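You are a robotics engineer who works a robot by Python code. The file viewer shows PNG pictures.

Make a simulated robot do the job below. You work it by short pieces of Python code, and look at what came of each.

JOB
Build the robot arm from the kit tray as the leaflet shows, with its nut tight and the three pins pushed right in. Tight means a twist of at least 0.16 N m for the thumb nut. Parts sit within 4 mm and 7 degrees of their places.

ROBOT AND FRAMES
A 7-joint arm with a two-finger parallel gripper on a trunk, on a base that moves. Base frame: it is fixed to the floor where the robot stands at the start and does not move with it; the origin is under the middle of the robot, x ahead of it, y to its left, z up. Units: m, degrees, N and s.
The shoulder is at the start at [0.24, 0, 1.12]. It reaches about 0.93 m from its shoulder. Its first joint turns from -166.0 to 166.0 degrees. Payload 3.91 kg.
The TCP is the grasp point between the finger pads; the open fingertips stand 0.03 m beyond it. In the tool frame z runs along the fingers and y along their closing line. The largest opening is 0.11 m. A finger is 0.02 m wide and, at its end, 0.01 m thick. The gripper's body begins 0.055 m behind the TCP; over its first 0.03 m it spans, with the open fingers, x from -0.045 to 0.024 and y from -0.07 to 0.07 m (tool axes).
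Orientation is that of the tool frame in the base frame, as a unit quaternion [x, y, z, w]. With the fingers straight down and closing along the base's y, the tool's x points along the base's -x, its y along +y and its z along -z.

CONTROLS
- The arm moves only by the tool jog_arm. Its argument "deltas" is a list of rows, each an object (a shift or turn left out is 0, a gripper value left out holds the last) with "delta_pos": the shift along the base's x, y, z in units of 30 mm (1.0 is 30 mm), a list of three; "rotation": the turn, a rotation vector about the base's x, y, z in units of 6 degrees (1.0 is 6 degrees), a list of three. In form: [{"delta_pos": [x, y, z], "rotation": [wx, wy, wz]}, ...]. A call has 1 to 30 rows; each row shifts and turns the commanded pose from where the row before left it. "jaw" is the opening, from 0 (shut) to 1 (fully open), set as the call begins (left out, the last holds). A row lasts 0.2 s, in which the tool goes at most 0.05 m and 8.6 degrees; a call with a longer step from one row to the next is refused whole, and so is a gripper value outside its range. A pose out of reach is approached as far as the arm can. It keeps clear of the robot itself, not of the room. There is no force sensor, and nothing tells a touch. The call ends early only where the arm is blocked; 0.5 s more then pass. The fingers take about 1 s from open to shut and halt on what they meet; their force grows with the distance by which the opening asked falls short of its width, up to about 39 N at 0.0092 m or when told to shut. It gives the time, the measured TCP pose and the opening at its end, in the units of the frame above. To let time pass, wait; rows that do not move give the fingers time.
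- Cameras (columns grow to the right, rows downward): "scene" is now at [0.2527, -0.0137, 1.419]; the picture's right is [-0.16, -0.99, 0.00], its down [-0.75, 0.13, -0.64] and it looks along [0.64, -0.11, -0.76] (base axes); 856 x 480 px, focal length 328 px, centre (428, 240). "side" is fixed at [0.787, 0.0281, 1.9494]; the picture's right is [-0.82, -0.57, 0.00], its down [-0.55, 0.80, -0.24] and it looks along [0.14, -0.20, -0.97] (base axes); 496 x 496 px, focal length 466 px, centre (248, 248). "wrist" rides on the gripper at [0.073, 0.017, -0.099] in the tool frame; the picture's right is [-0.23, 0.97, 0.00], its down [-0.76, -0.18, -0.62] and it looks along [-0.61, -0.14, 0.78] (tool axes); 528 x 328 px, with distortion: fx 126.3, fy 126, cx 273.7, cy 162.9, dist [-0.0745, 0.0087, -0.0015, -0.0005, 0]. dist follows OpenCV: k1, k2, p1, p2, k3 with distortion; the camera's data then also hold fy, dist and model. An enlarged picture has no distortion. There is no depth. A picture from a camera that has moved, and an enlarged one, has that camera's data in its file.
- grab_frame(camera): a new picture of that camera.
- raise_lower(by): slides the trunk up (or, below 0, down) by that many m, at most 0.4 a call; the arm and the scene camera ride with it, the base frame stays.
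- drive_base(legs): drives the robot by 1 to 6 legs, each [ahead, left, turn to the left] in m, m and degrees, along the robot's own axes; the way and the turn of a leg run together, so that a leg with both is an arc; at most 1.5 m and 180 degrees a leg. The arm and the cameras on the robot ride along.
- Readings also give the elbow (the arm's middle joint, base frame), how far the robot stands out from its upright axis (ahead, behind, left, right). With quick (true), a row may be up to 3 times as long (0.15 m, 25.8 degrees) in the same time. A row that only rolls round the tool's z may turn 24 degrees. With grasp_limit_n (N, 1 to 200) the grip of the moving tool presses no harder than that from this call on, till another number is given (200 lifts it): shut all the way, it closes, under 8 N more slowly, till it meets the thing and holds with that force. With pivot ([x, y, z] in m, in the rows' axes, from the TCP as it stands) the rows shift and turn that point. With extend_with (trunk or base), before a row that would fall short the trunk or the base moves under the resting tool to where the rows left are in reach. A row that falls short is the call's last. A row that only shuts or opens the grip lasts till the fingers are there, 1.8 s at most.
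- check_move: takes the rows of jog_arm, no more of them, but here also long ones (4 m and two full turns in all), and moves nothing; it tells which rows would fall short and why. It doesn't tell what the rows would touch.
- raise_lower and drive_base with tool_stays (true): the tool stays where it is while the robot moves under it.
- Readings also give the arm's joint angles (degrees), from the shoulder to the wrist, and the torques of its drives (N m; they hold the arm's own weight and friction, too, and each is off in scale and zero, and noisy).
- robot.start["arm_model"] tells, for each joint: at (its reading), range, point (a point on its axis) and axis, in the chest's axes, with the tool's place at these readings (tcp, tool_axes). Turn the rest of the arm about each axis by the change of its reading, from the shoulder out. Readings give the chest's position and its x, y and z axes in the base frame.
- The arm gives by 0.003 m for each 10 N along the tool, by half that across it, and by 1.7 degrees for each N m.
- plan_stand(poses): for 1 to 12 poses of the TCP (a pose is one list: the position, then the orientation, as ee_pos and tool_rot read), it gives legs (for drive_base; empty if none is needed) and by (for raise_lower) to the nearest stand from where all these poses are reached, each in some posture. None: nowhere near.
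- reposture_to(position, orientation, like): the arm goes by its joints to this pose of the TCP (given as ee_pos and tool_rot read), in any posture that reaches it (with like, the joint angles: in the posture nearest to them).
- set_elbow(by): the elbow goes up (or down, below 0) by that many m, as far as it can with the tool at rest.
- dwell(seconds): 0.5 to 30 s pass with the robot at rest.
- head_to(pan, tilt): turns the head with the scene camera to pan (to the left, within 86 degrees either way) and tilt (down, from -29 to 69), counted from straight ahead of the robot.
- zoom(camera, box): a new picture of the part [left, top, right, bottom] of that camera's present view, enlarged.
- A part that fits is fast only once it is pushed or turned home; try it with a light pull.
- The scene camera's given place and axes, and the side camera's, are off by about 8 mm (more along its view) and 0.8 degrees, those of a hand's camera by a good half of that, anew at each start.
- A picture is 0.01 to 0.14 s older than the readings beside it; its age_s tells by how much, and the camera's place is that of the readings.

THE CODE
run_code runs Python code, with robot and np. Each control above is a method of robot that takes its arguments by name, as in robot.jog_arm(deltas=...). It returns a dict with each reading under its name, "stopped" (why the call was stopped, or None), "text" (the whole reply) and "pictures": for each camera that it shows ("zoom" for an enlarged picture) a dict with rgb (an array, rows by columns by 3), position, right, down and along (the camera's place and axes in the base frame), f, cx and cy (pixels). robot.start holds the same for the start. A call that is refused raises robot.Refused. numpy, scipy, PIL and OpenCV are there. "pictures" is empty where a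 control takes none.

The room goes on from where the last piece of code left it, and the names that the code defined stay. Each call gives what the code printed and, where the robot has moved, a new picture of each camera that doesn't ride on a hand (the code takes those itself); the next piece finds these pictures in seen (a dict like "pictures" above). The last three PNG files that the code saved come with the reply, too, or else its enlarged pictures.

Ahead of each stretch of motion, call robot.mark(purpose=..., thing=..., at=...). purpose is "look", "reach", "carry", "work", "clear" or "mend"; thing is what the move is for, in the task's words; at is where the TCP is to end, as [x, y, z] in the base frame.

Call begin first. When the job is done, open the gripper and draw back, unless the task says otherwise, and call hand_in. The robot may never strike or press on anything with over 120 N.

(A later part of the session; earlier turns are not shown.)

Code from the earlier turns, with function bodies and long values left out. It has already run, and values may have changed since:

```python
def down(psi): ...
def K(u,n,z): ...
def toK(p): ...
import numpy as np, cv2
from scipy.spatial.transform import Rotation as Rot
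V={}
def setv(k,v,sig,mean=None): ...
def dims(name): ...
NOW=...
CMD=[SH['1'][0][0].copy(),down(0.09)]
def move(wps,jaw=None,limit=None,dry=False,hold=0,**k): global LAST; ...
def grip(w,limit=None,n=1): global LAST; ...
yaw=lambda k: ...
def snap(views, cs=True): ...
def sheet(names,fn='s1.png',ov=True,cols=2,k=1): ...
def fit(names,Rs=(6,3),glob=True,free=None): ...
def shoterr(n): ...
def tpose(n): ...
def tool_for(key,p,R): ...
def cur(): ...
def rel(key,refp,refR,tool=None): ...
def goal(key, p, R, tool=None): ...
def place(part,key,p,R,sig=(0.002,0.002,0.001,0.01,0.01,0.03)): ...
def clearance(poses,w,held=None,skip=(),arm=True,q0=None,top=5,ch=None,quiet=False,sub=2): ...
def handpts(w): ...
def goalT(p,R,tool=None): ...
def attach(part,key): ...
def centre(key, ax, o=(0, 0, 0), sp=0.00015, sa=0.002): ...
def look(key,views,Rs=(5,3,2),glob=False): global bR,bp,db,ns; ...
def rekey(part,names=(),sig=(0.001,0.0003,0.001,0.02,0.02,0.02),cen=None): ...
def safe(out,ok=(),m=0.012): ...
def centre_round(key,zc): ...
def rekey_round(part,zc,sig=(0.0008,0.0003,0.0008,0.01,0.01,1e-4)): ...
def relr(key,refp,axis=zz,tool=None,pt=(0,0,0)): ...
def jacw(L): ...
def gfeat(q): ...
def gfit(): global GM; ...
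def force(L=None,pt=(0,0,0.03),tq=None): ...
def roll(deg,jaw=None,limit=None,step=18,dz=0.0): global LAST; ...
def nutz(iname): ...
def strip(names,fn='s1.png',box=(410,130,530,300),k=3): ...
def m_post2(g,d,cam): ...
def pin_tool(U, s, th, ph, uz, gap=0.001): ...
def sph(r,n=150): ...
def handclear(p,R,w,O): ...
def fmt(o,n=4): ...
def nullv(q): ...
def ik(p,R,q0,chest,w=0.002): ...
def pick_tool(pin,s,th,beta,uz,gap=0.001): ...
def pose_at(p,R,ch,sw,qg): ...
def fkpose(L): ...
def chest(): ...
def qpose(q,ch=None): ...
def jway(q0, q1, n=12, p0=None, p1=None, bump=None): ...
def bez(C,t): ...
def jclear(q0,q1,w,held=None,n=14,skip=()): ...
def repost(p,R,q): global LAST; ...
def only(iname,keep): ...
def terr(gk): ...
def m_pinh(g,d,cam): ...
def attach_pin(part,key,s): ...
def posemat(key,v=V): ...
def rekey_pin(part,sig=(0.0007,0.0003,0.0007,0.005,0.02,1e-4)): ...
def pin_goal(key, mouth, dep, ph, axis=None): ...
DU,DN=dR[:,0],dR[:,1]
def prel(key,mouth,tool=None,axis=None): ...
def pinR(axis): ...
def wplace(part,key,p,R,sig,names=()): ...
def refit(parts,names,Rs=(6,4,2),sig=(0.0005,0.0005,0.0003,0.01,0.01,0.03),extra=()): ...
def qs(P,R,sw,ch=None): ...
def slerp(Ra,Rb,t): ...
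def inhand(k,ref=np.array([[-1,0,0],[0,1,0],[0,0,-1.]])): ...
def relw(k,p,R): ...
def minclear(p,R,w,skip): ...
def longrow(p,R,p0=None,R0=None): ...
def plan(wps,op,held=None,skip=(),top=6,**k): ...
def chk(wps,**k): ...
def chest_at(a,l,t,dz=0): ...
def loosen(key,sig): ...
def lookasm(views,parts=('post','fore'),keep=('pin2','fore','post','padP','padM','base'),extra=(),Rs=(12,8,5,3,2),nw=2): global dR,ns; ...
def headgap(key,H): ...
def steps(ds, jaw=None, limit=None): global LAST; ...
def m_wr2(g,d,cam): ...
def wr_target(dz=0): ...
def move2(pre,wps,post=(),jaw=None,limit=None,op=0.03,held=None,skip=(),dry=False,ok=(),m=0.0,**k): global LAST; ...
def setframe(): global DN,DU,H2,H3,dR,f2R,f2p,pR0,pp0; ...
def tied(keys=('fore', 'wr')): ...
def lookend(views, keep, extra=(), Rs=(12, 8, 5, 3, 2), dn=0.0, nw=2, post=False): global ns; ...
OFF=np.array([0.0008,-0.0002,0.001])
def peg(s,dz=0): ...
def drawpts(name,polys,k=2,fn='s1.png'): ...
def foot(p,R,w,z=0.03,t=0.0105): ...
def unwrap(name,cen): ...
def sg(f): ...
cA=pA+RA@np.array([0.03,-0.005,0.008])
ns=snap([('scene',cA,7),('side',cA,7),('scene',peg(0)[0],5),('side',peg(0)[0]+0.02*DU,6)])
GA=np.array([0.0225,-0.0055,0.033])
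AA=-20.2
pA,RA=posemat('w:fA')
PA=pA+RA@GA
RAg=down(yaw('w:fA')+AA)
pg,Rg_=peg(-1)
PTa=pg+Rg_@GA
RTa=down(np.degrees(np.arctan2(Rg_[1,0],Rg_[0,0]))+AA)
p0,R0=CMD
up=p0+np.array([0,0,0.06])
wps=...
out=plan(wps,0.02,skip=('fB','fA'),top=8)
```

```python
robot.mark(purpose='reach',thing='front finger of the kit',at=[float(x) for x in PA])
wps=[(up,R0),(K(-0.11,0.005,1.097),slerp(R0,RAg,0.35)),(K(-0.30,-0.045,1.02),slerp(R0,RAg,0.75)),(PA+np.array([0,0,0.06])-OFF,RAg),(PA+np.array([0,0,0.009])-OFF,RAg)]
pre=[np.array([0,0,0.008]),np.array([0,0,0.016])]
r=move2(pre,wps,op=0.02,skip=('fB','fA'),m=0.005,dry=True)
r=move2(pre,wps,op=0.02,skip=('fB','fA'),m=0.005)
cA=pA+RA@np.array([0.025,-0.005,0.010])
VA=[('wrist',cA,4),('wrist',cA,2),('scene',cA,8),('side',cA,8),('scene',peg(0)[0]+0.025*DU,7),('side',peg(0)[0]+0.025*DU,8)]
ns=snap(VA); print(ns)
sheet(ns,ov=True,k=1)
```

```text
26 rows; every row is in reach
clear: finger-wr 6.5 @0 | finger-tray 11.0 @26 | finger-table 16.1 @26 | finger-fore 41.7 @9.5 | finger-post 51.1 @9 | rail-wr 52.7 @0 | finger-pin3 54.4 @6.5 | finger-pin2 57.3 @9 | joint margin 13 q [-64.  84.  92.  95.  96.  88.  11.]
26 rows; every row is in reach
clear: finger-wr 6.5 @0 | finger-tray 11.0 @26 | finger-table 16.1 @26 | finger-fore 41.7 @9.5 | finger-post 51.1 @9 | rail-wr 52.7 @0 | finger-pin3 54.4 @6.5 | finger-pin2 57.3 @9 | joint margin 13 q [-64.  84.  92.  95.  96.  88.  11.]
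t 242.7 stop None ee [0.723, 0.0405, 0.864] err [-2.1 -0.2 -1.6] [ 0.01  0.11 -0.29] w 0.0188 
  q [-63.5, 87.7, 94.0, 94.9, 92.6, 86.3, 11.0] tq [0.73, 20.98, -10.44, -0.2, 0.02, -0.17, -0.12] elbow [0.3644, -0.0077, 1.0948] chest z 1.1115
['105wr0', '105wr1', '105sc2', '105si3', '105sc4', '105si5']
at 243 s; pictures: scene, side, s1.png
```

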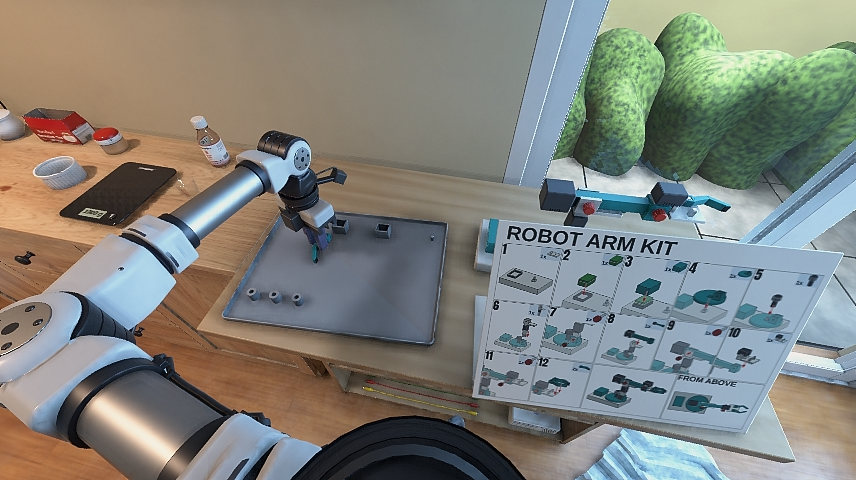

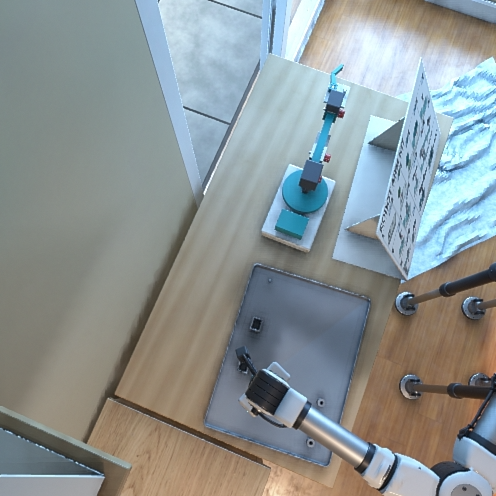

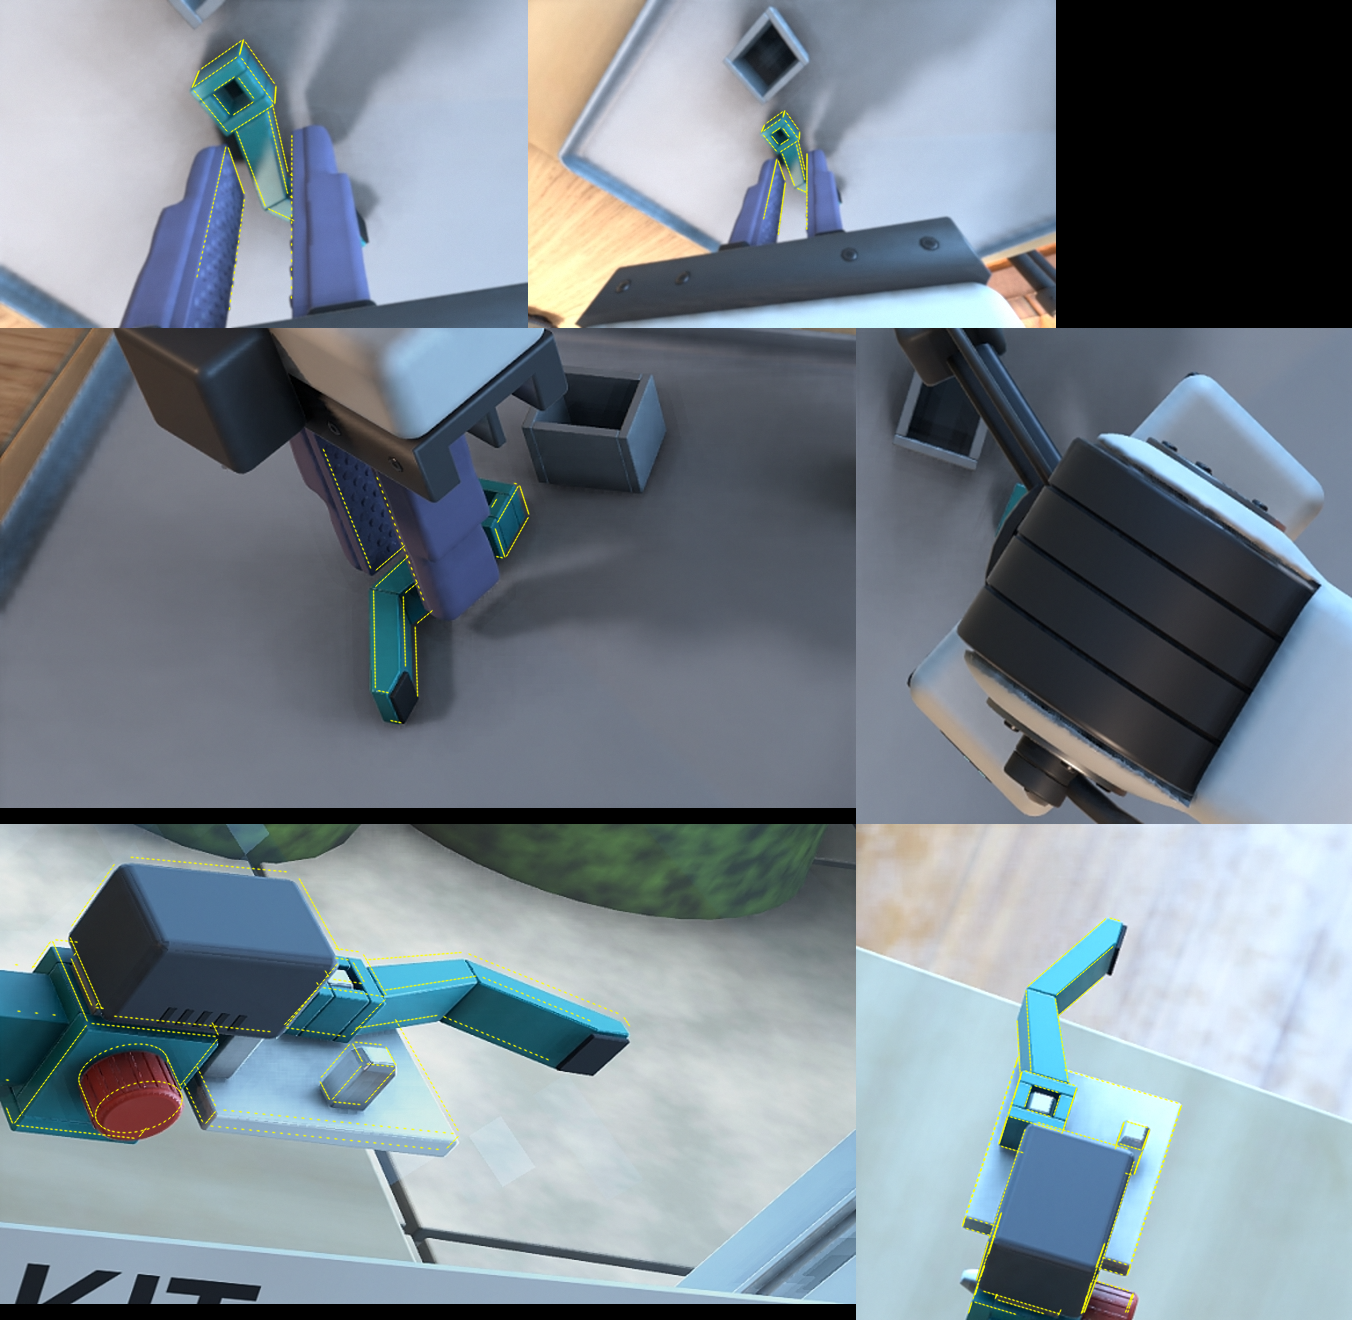

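```python
for n in ns[:3]: only(n,['fA','padP','padM'])
only(ns[3],[])
for n in ns[4:]: only(n,['fB','wr','fore'])
fit(ns[:3],Rs=(10,6,4,2),glob=False,free=['s:'+cur(),'cs#'+cur()])
shoterr(cur())
tp,tR=tpose(cur())
print('tool true',tp,'want',PA, 'diff part frame',RA.T@(tp-PA)*1000, 'tool frame',tR.T@(tp-PA)*1000)
sheet(ns[:3],ov=True,k=1)
z=robot.zoom(camera='scene',box=[520,340,780,440])['pictures']['zoom']['rgb']
from PIL import Image
Image.fromarray(z).resize((z.shape[1]*3//2,z.shape[0]*3//2)).save('s2.png')
```

```text
105wr0 | fA 110 0.38 | padP 26 0.85 | padM 56 0.73
105wr1 | fA 55 0.33 | padP 18 0.20 | padM 29 0.49
105sc2 | fA 82 0.31 | padP 20 0.18 | padM 31 0.88
shot 105 tool-cmd [-0.59 -1.02 -1.23] [-0.06  0.12 -0.27] camread-cmd [-0.78 -0.29 -0.38] [-0.03  0.12 -0.25] ee-cmd [-2.14 -0.17 -1.61]
tool true [0.7245 0.0396 0.8644] want [0.7259 0.0405 0.8576] diff part frame [1.5223 0.5342 6.7725] tool frame [-1.2521  1.0416 -6.7688]
at 243 s; pictures: s1.png, s2.png
```

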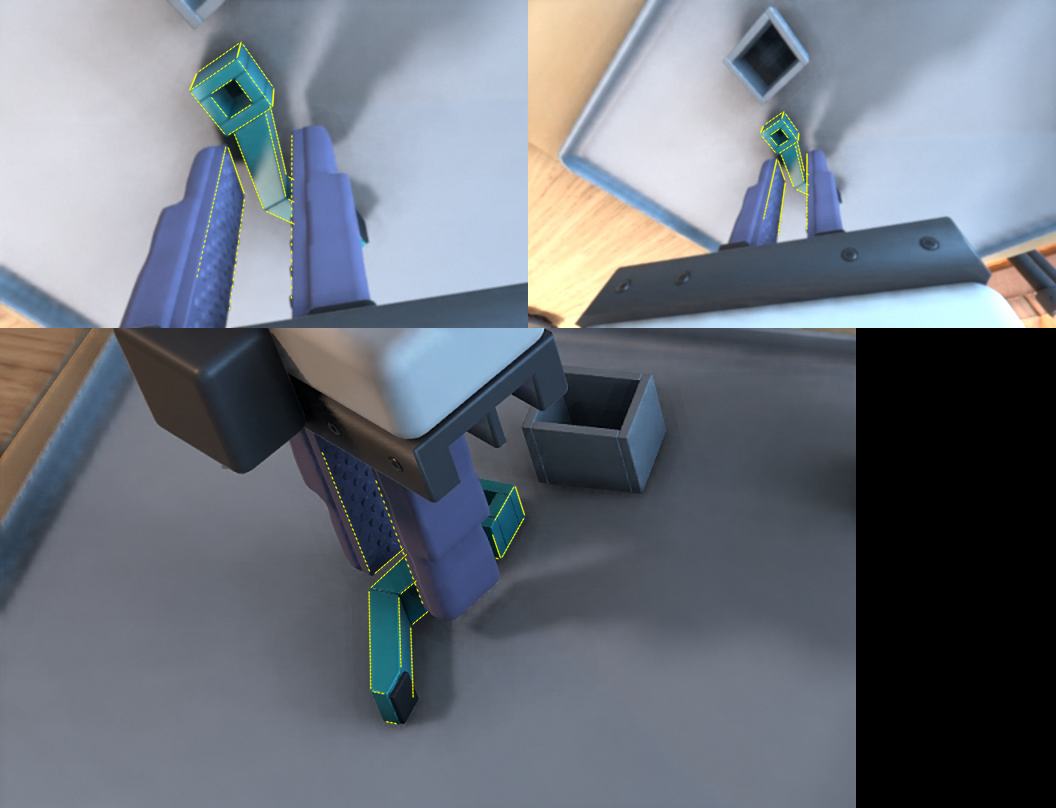

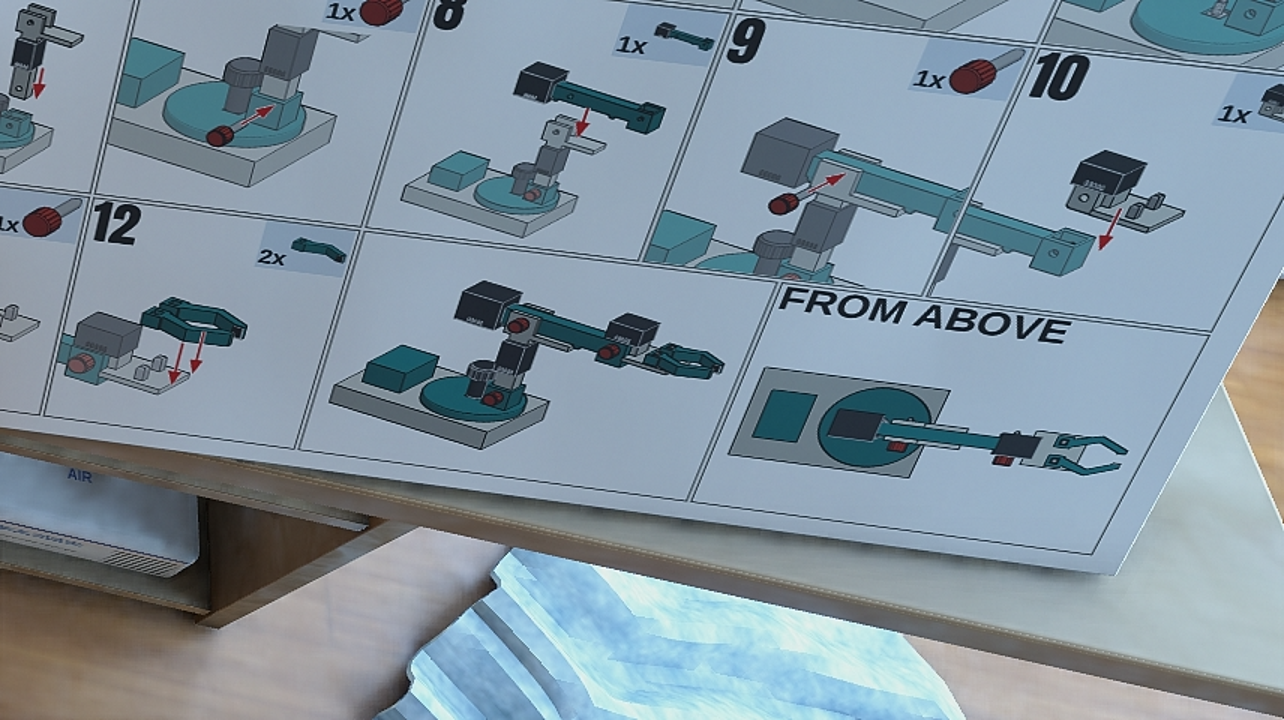

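```python
g=goalT(PA,RAg)
print(g[0]-CMD[0])
move([(g[0],g[1])],v=0.04)
grip(0.0,30)
ns=snap(VA[:3]); print(ns)
sheet(ns,ov=True,k=1)
```

```text
[ 0.0014  0.0008 -0.0068]
t 243.6 stop None ee [0.7273, 0.0388, 0.8583] err [ 0.8 -2.7 -0.5] [-0.06  0.12  0.13] w 0.0188 
  q [-63.0, 87.4, 94.4, 94.3, 92.9, 85.9, 10.5] tq [1.17, 20.53, -10.38, -0.36, 0.07, -0.19, -0.04] elbow [0.3714, -0.0052, 1.0921] chest z 1.1115
t 244.9 stop None ee [0.7274, 0.0388, 0.8581] err [ 0.9 -2.7 -0.7] [-0.06  0.12  0.13] w 0.009 
  q [-63.0, 87.3, 94.4, 94.2, 93.0, 85.9, 10.5] tq [1.13, 20.61, -10.77, -0.17, -0.09, -0.17, -0.05] elbow [0.3714, -0.0052, 1.0921] chest z 1.1115
['106wr0', '106wr1', '106sc2']
at 245 s; pictures: scene, side, s1.png
```

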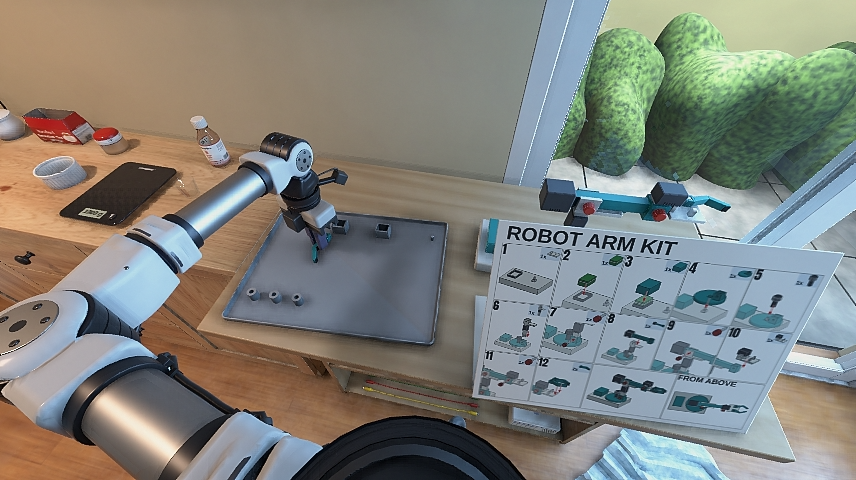

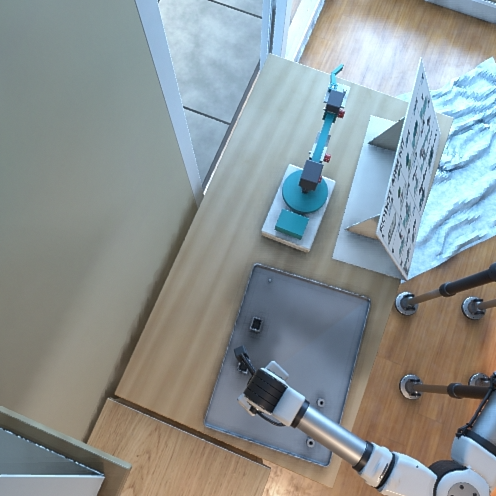

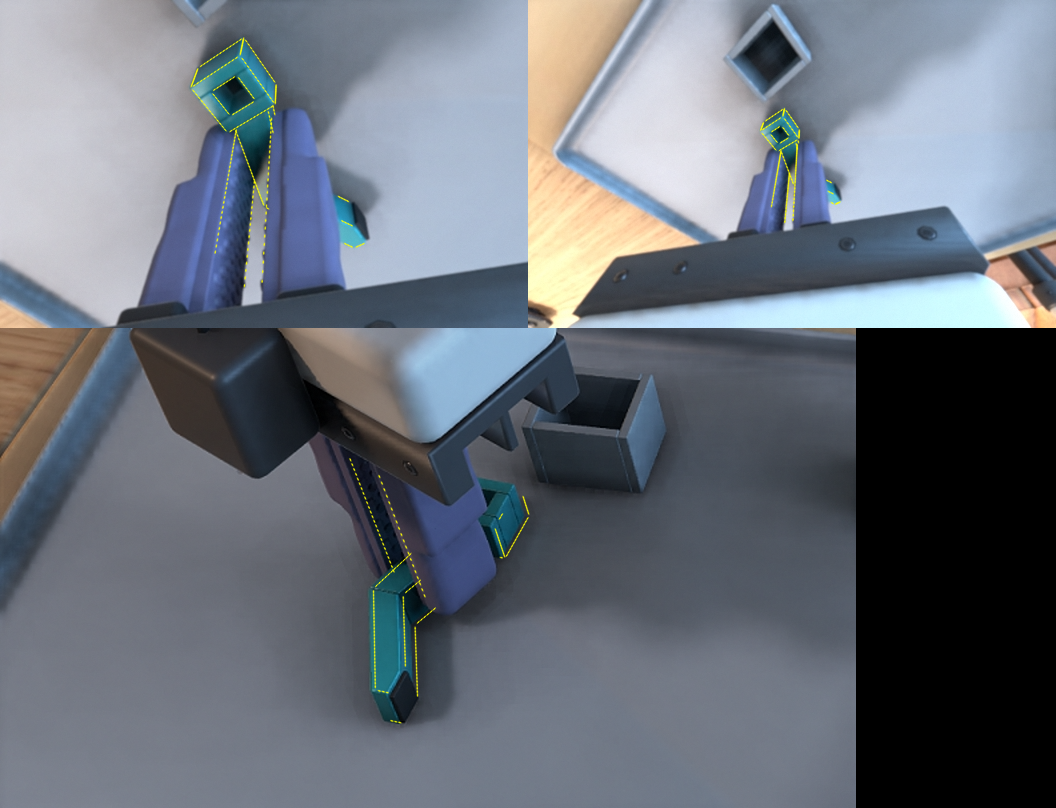

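```python
for n in ns[:3]: only(n,['fA','padP','padM'])
fit(ns[:3],Rs=(10,6,4,2),glob=False,free=['s:'+cur(),'cs#'+cur()])
shoterr(cur())
tp,tR=tpose(cur())
pin_=tR.T@(pA-tp); Rin=tR.T@RA
print(pin_, np.degrees(Rot.from_matrix(Rin).as_euler('xyz')))
place('fA','t:fA',pin_,Rin,sig=(0.001,0.001,0.0005,0.01,0.01,0.03))
print(NOW['fA'],V['t:fA'],V['t:fB.1'])
ns=snap([('wrist',cA,5),('wrist',cA,3),('scene',cA,8)])
for n in ns: only(n,['fA','padP','padM'])
fit(ns,Rs=(8,5,3,2),glob=False,free=['s:'+cur(),'cs#'+cur(),'t:fA'])
shoterr(cur()); inhand('t:fA'); kA='t:fA'
sheet(ns,ov=True,k=1)
```

```text
106wr0 | fA 101 0.45 | padP 26 0.47 | padM 44 0.88
106wr1 | fA 50 0.33 | padP 17 0.32 | padM 24 1.22
106sc2 | fA 76 0.26 | padP 20 0.34 | padM 23 0.74
shot 106 tool-cmd [ 1.13 -1.61  0.3 ] [-0.11  0.2   0.06] camread-cmd [ 1.41 -1.33  0.52] [-0.09  0.2   0.11] ee-cmd [ 0.87 -2.68 -0.74]
[ 0.0213 -0.0028  0.0345] [179.9625  -0.0896 160.1348]
('fA', 't:fA') [ 0.0213 -0.0028  0.0345  3.1409 -0.0016  2.7949] [ 0.0405 -0.0256  0.034   3.1407  0.0036  2.6724]
107wr0 | fA 125 0.50 | padP 26 0.52 | padM 42 0.79
107wr1 | fA 72 0.29 | padP 26 0.40 | padM 39 0.87
107sc2 | fA 76 0.32 | padP 20 0.18 | padM 23 0.54
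shot 107 tool-cmd [ 1.1  -1.2   0.58] [-0.1   0.18  0.08] camread-cmd [ 1.41 -1.33  0.52] [-0.09  0.2   0.11] ee-cmd [ 0.87 -2.68 -0.74]
t:fA [21.27 -2.83 34.44] [ -0.02   0.11 -20.09]
at 245 s; pictures: s1.png
```

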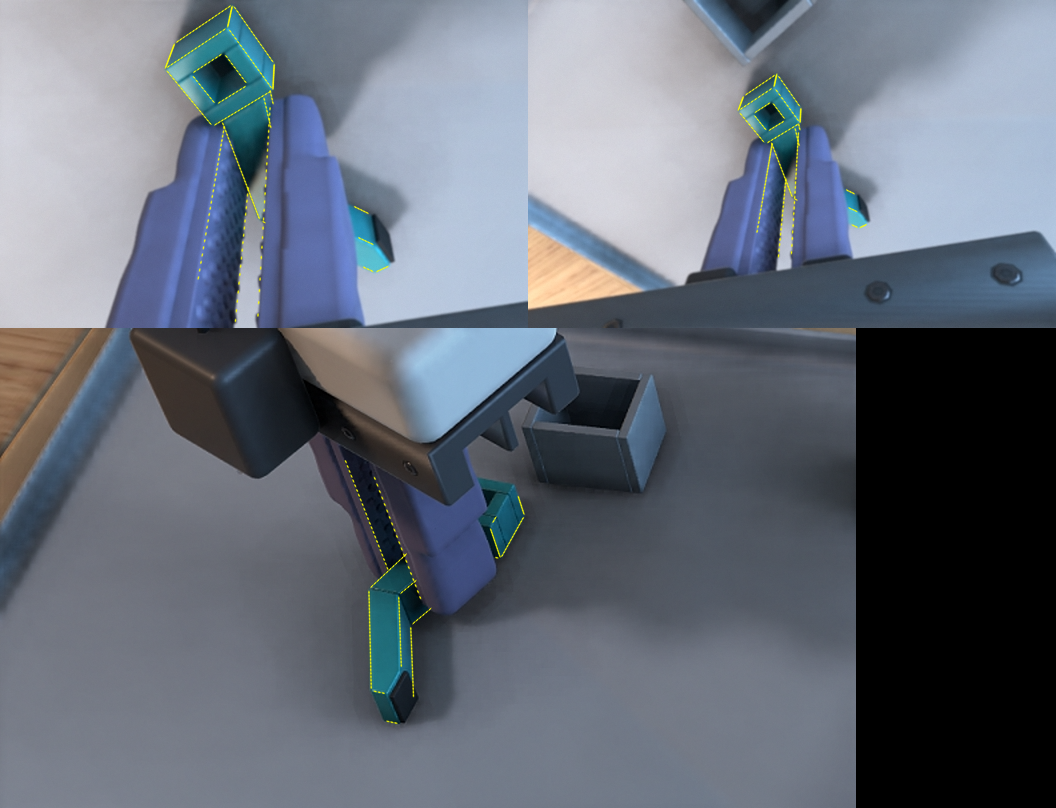

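```python
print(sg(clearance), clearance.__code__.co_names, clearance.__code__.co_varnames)
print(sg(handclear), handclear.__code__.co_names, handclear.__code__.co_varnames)
hp,hR=tool_for(kA,*peg(-1,0.0225))
print(hp,toK(hp))
p0,R0=CMD
wps=[(p0+np.array([0,0,0.07]),R0),(K(-0.30,-0.045,1.02),slerp(R0,hR,0.25)),(K(-0.11,0.0,1.10),slerp(R0,hR,0.62)),(K(0.12,-0.005,1.105),slerp(R0,hR,0.95)),(hp-OFF+np.array([0,0,0.04]),hR),(hp-OFF,hR)]
for held in ['fA',('fA',kA)]:
    try:
        move2([np.array([0,0,0.008])],wps,op=0.009,held=held,skip=('fA',),m=0.003,dry=True)
        print('ok',held); HELD=held; break
    except Exception as e:
        print(held,repr(e))
```

```text
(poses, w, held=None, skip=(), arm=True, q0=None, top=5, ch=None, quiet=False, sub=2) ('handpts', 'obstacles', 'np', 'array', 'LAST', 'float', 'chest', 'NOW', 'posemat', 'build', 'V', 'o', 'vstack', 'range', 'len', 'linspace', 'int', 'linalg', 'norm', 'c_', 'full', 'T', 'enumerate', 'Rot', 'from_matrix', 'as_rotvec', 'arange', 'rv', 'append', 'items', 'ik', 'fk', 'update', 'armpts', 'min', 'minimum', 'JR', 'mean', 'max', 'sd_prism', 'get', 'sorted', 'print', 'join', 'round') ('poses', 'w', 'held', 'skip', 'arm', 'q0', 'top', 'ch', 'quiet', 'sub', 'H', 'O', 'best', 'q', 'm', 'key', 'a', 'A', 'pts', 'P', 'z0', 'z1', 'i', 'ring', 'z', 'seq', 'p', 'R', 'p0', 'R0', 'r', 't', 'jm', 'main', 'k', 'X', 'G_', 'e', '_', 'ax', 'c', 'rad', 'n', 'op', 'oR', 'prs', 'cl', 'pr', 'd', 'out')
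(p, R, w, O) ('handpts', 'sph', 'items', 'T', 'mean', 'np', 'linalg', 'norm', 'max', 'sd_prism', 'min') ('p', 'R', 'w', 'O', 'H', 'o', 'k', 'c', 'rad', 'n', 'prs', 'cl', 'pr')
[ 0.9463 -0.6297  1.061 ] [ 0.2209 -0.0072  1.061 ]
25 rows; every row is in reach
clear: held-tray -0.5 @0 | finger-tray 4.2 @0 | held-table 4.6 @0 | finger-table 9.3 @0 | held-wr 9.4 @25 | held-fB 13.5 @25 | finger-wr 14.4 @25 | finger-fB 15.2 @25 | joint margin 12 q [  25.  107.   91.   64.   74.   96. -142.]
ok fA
at 245 s; pictures: scene, side
```

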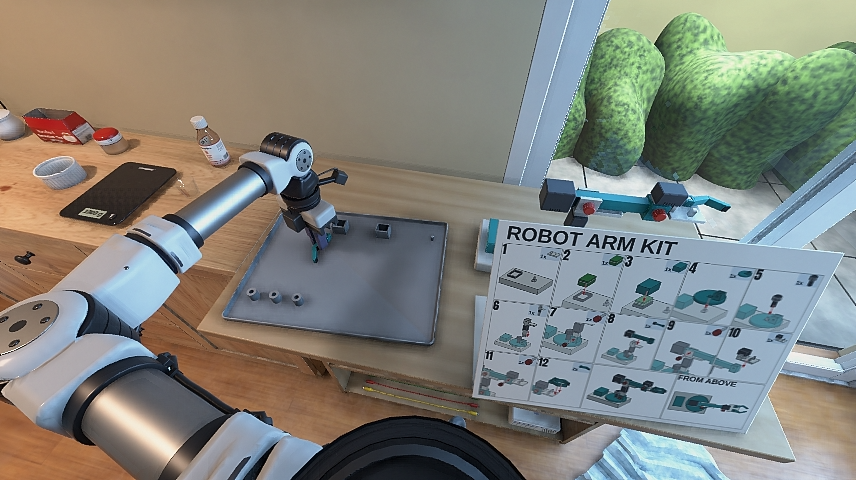

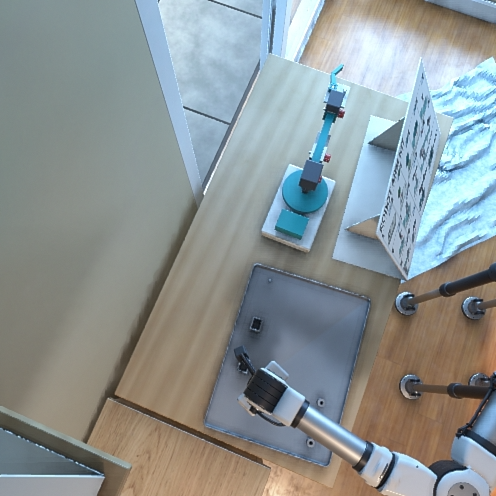

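```python
out=plan(wps,0.009,held='fA',skip=('fA',),top=16)
bad=[(k,round(v[0]*1000,1),v[1]) for k,v in out[0] if v[0]<0.03 and k[1] not in ('tray','table','wr','fB')]
print(bad)
if not bad:
    robot.mark(purpose='carry',thing='front finger of the kit',at=[float(x) for x in tool_for(kA,*peg(-1))[0]])
    move2([np.array([0,0,0.008])],wps,op=0.009,held='fA',skip=('fA',),m=0.003,ok=(('held','tray'),('finger','tray'),('held','table')))
    c=peg(-1,0.018)[0]
    VGA=[('wrist',c,5),('wrist',c-0.03*DU,2),('scene',c+0.01*DU,8),('scene',c-0.06*DU,4.5),('side',c,9)]
    ns=snap(VGA); sheet(ns,ov=True,k=1)
```

```text
24 rows; every row is in reach
clear: held-tray -0.5 @0 | finger-tray 4.2 @0 | held-table 4.6 @0 | finger-table 9.3 @0 | held-wr 9.4 @24 | held-fB 13.5 @24 | finger-wr 14.4 @24 | finger-fB 15.2 @24 | held-fore 29.0 @24 | held-pin3 38.6 @24 | finger-fore 46.3 @15 | held-post 51.7 @15.5 | finger-pin3 53.6 @24 | finger-post 57.0 @16.5 | held-pin2 57.5 @16 | upper-leaflet 60.0 @24 | joint margin 12 q [  25.  107.   91.   64.   74.   96. -142.]
[(('held', 'fore'), np.float64(29.0), 24)]
at 245 s; pictures: scene, side
```

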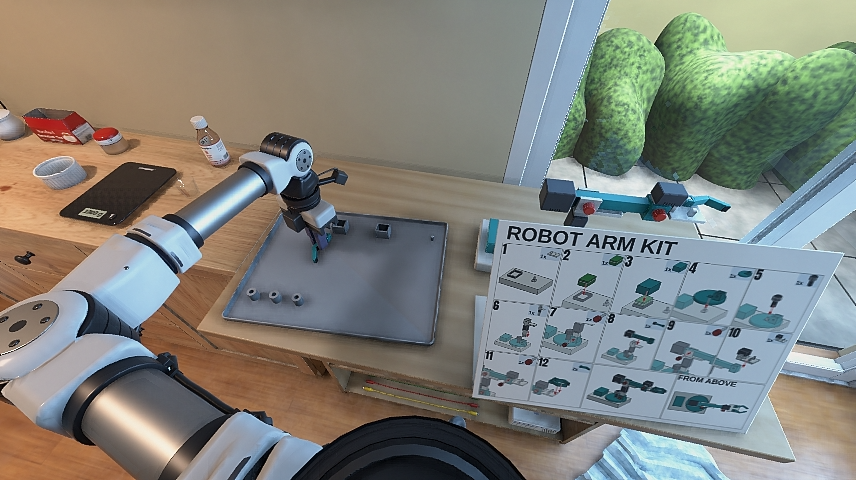

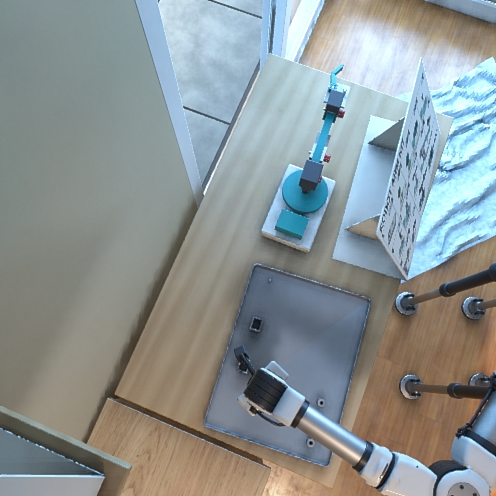

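```python
robot.mark(purpose='carry',thing='front finger of the kit',at=[float(x) for x in tool_for(kA,*peg(-1))[0]])
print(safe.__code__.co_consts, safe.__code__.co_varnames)
move2([np.array([0,0,0.008])],wps,op=0.009,held='fA',skip=('fA',),m=-0.002)
c=peg(-1,0.018)[0]
VGA=[('wrist',c,5),('wrist',c-0.03*DU,2),('scene',c+0.01*DU,8),('scene',c-0.06*DU,4.5),('side',c,9)]
ns=snap(VGA); sheet(ns,ov=True,k=1)
```

```text
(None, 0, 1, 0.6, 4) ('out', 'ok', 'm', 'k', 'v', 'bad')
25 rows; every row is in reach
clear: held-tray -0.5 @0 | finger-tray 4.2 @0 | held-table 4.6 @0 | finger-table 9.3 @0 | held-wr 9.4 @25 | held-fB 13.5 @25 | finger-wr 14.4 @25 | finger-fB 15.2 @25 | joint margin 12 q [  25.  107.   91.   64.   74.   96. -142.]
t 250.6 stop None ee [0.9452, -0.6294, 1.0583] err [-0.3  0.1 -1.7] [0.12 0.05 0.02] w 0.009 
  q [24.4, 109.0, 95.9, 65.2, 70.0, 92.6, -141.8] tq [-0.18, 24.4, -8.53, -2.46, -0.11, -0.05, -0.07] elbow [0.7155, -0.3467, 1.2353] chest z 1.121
at 251 s; pictures: scene, side, s1.png
```

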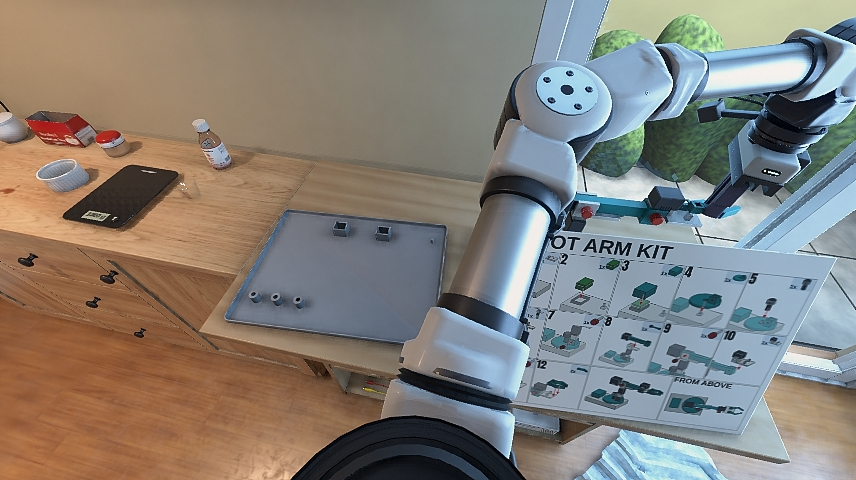

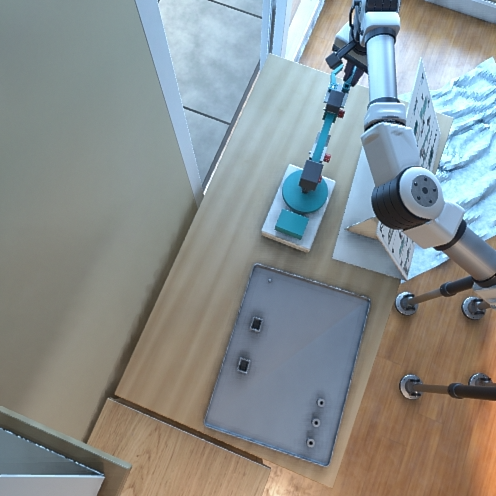

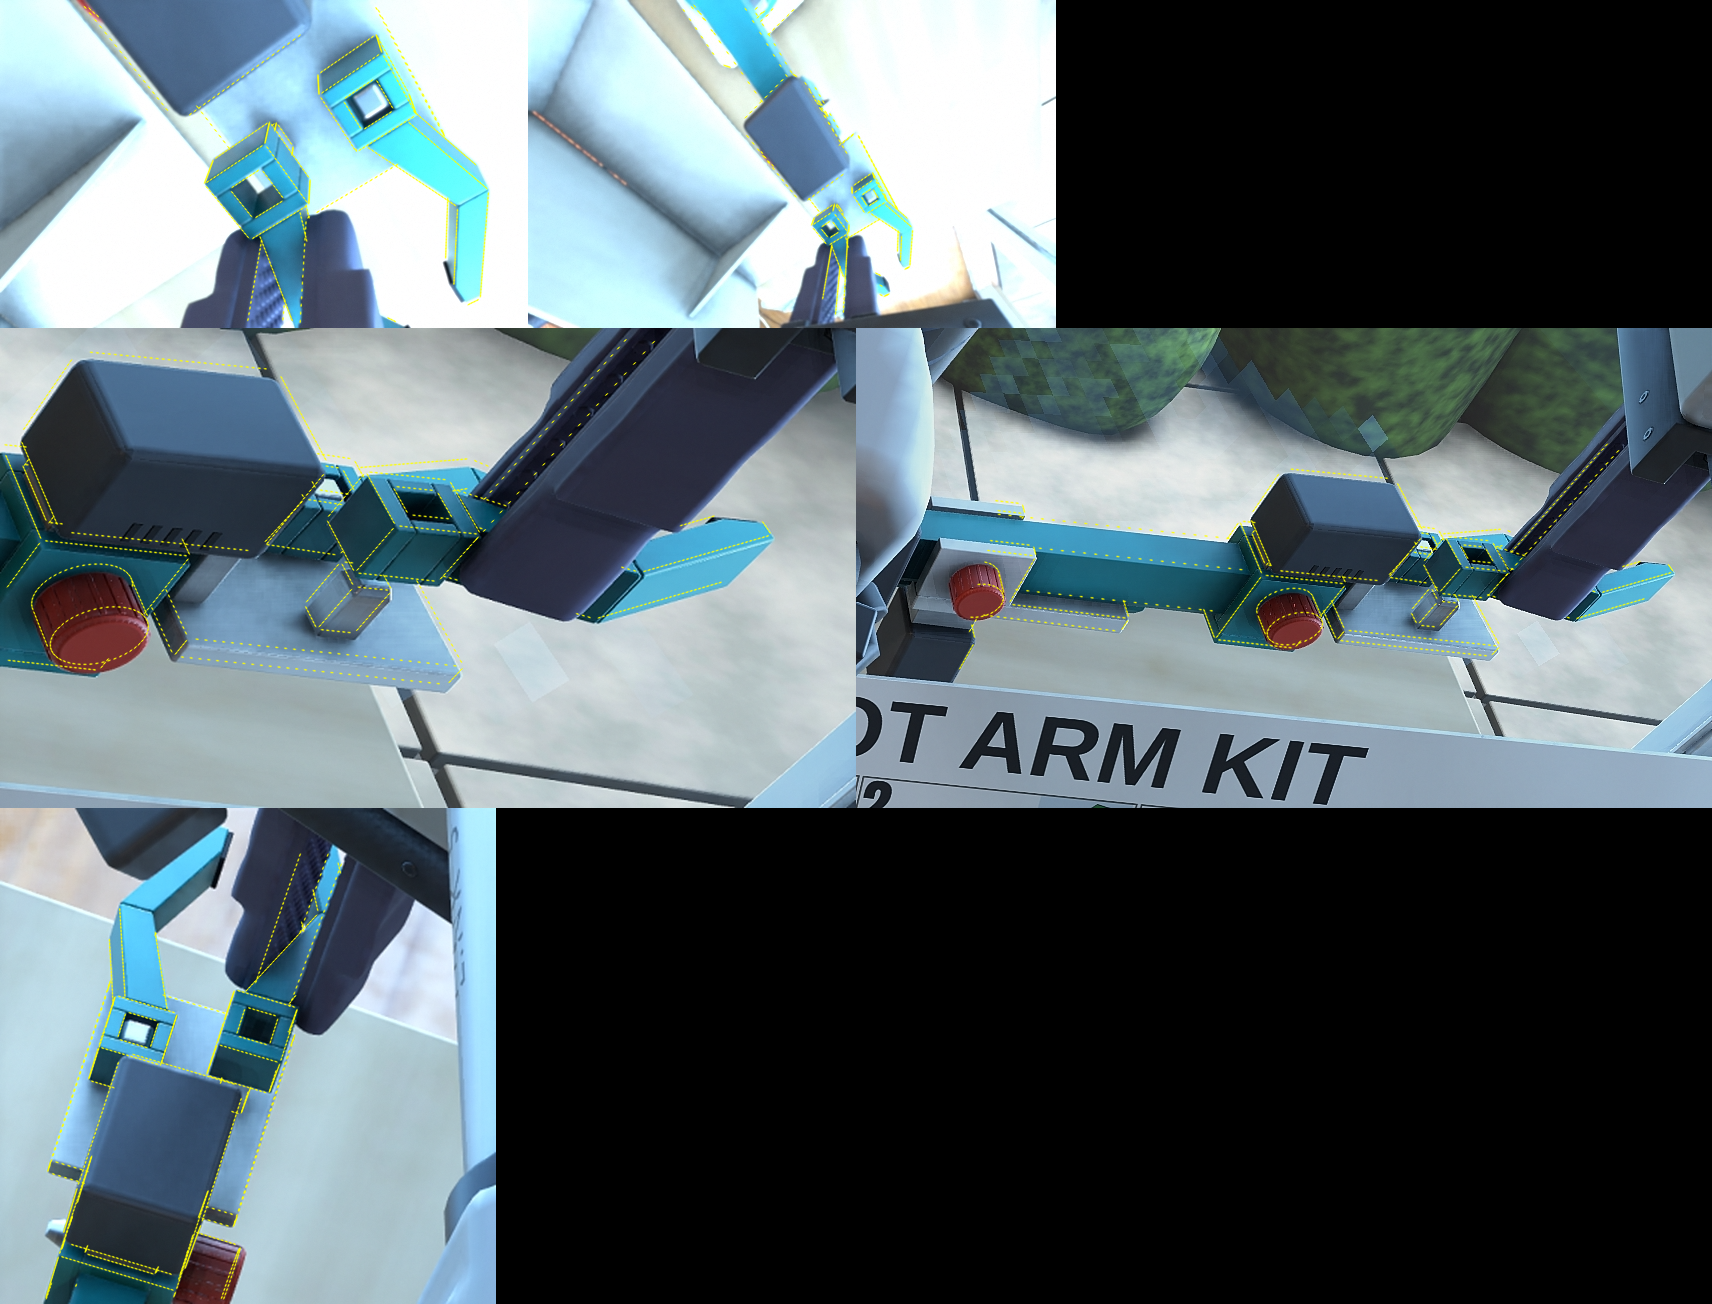

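```python
KEEPA=['fA','fB','wr','fore','padP','padM']
kA=rekey('fA',sig=(0.0005,0.0005,0.0005,0.01,0.01,0.02)) or NOW['fA'][1]
kA=NOW['fA'][1]
p_,R_=posemat('w:fB2'); wplace('fB','w:fB3',p_,R_,(0.001,0.001,0.001,0.03,0.03,0.03))
lookend(VGA,KEEPA,extra=[kA,'w:fB3'])
inhand(kA)
print('fA rel'); rel(kA,*peg(-1))
print('fB rel'); relw('w:fB3',*peg(1))
sheet(ns,ov=True,k=1)
```

```text
109wr0 | wr 40 0.31 | fA 95 0.45 | fB 113 0.50 | padP 16 0.66 | padM 19 0.55
109wr1 | fore 20 0.34 | wr 33 0.45 | fA 41 0.34 | fB 46 0.36 | padP 13 0.19 | padM 19 0.46
109sc2 | fore 74 0.46 | wr 210 0.57 | fA 138 0.60 | fB 52 0.41 | pin3 57 0.72 | padP 24 1.62 | padM 23 0.14
109sc3 | fore 119 0.20 | wr 129 0.33 | fA 78 0.30 | fB 30 0.23 | pin3 30 0.36 | padP 15 0.81 | padM 19 0.10
109si4 | fore 96 0.58 | wr 258 0.72 | fA 117 0.44 | fB 116 0.54 | pin3 28 0.70 | padP 38 0.64 | padM 23 0.33
shot 109 tool-cmd [-0.36  1.52  0.21] [ 0.13  0.13 -0.06] camread-cmd [ 0.19  1.11 -0.93] [ 0.15  0.12 -0.06] ee-cmd [-0.33  0.07 -1.71]
w:fore_109 [ 0.912  -0.4441  0.9833] [ -0.05   0.24 -73.91]
w:wr_109 [ 0.9438 -0.5545  0.9884] [ -0.25  -0.21 -73.91]
H3 [ 0.1482 -0.0082  1.0054]
t:fA.1 [21.13 -2.86 34.36] [  0.58  -0.08 -20.38]
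fA rel
rel mm [-1.92 -0.77 21.93] deg [-0.61 -0.1   0.24]
fB rel
rel mm [-0.01 -0.31  1.88] deg [-0.21  3.41  0.01]
at 251 s; pictures: s1.png
```

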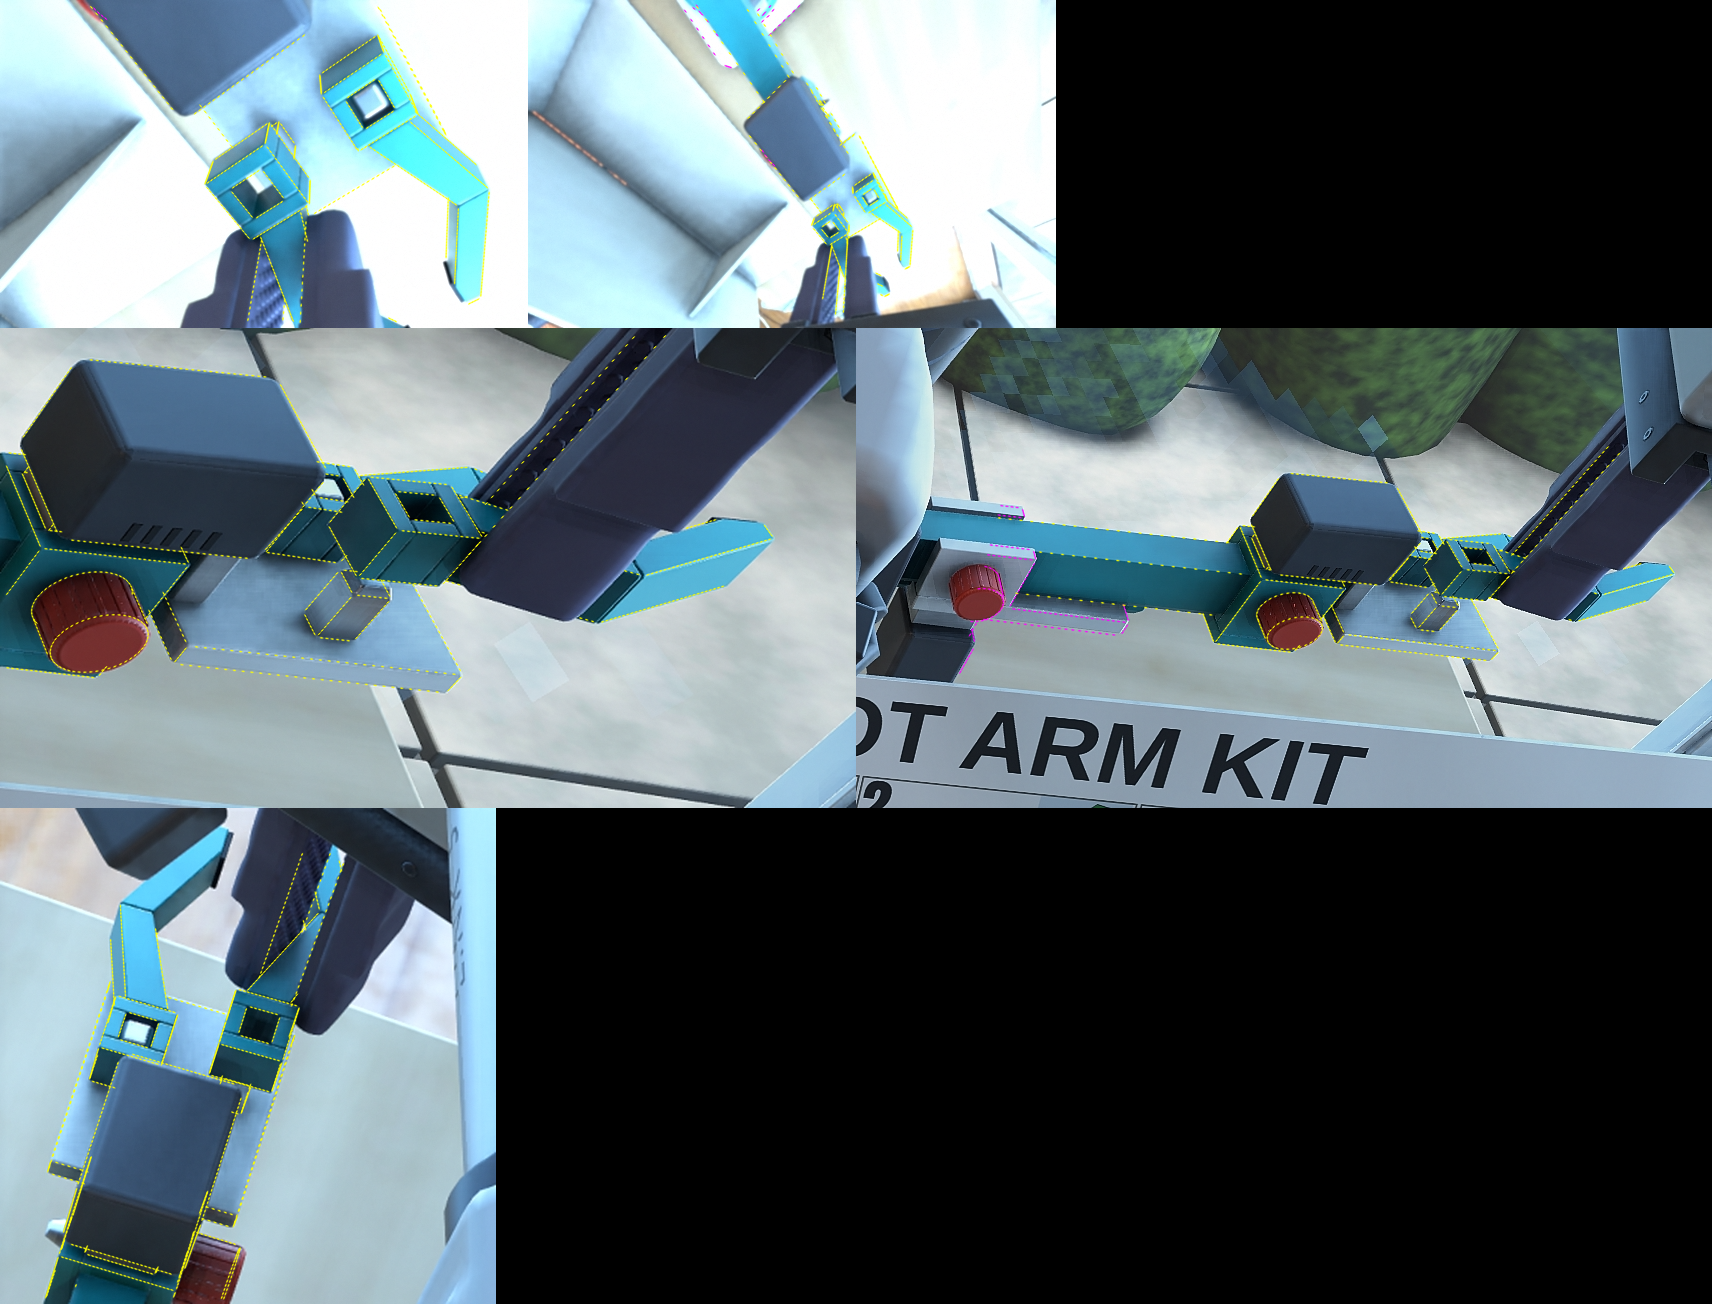

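```python
g1=goal(kA,*peg(-1,0.0185)); g2=goal(kA,*peg(-1,0.010))
print(g1[0]-CMD[0],g2[0]-CMD[0])
f0=force()
move([(g1[0],g1[1]),(g2[0],g2[1])],v=0.012,blend=0.001)
print(force())
lookend(VGA,KEEPA,extra=[kA,'w:fB3'])
inhand(kA)
print('fA rel'); rel(kA,*peg(-1))
print('fB rel'); relw('w:fB3',*peg(1))
sheet(ns,ov=True,k=1)
```

```text
[ 0.0008 -0.0018 -0.0035] [ 0.0008 -0.0019 -0.012 ]
force by hand u,n,z [-0.6 -0.1 -0.1] j7 0.01
t 251.5 stop None ee [0.9473, -0.6312, 1.0462] err [ 1.   0.1 -1.8] [0.09 0.19 0.35] w 0.009 
  q [24.6, 108.2, 96.6, 65.5, 70.9, 91.4, -142.1] tq [0.41, 24.69, -8.81, -2.64, -0.05, -0.18, -0.09] elbow [0.7162, -0.3493, 1.2296] chest z 1.121
force by hand u,n,z [ 0.1 -0.1  0.2] j7 -0.01
[-0.12   -0.0851  0.1957]
110wr0 | wr 24 0.42 | fA 101 0.45 | fB 129 0.50 | padP 17 0.74 | padM 23 0.55
110wr1 | fore 20 0.43 | wr 32 0.37 | fA 46 0.36 | fB 49 0.37 | padP 14 0.34 | padM 20 0.30
110sc2 | fore 75 0.59 | wr 183 0.67 | fA 137 0.72 | fB 71 0.47 | pin3 58 0.66 | padP 27 1.19 | padM 23 0.38
110sc3 | fore 119 0.14 | wr 110 0.40 | fA 73 0.44 | fB 41 0.32 | pin3 31 0.37 | padP 15 0.62 | padM 19 0.17
110si4 | fore 87 0.44 | wr 243 0.56 | fA 103 0.46 | fB 112 0.55 | pin3 40 0.71 | padP 37 0.76 | padM 23 0.33
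shot 110 tool-cmd [ 1.25  1.2  -0.11] [0.05 0.18 0.28] camread-cmd [ 1.76  0.81 -0.65] [0.06 0.19 0.27] ee-cmd [ 0.95  0.12 -1.8 ]
w:fore_110 [ 0.9122 -0.4444  0.9829] [ -0.36   0.29 -73.73]
w:wr_110 [ 0.9446 -0.5546  0.9879] [ -0.41  -0.22 -73.64]
H3 [ 0.1486 -0.0076  1.005 ]
t:fA.1 [21.19 -2.85 34.4 ] [  0.31   0.04 -20.3 ]
fA rel
rel mm [ 0.31  0.28 10.02] deg [ 0.37  0.01 -0.01]
fB rel
rel mm [-0.02 -0.25  1.79] deg [0.13 3.63 0.17]
at 251 s; pictures: scene, side, s1.png
```

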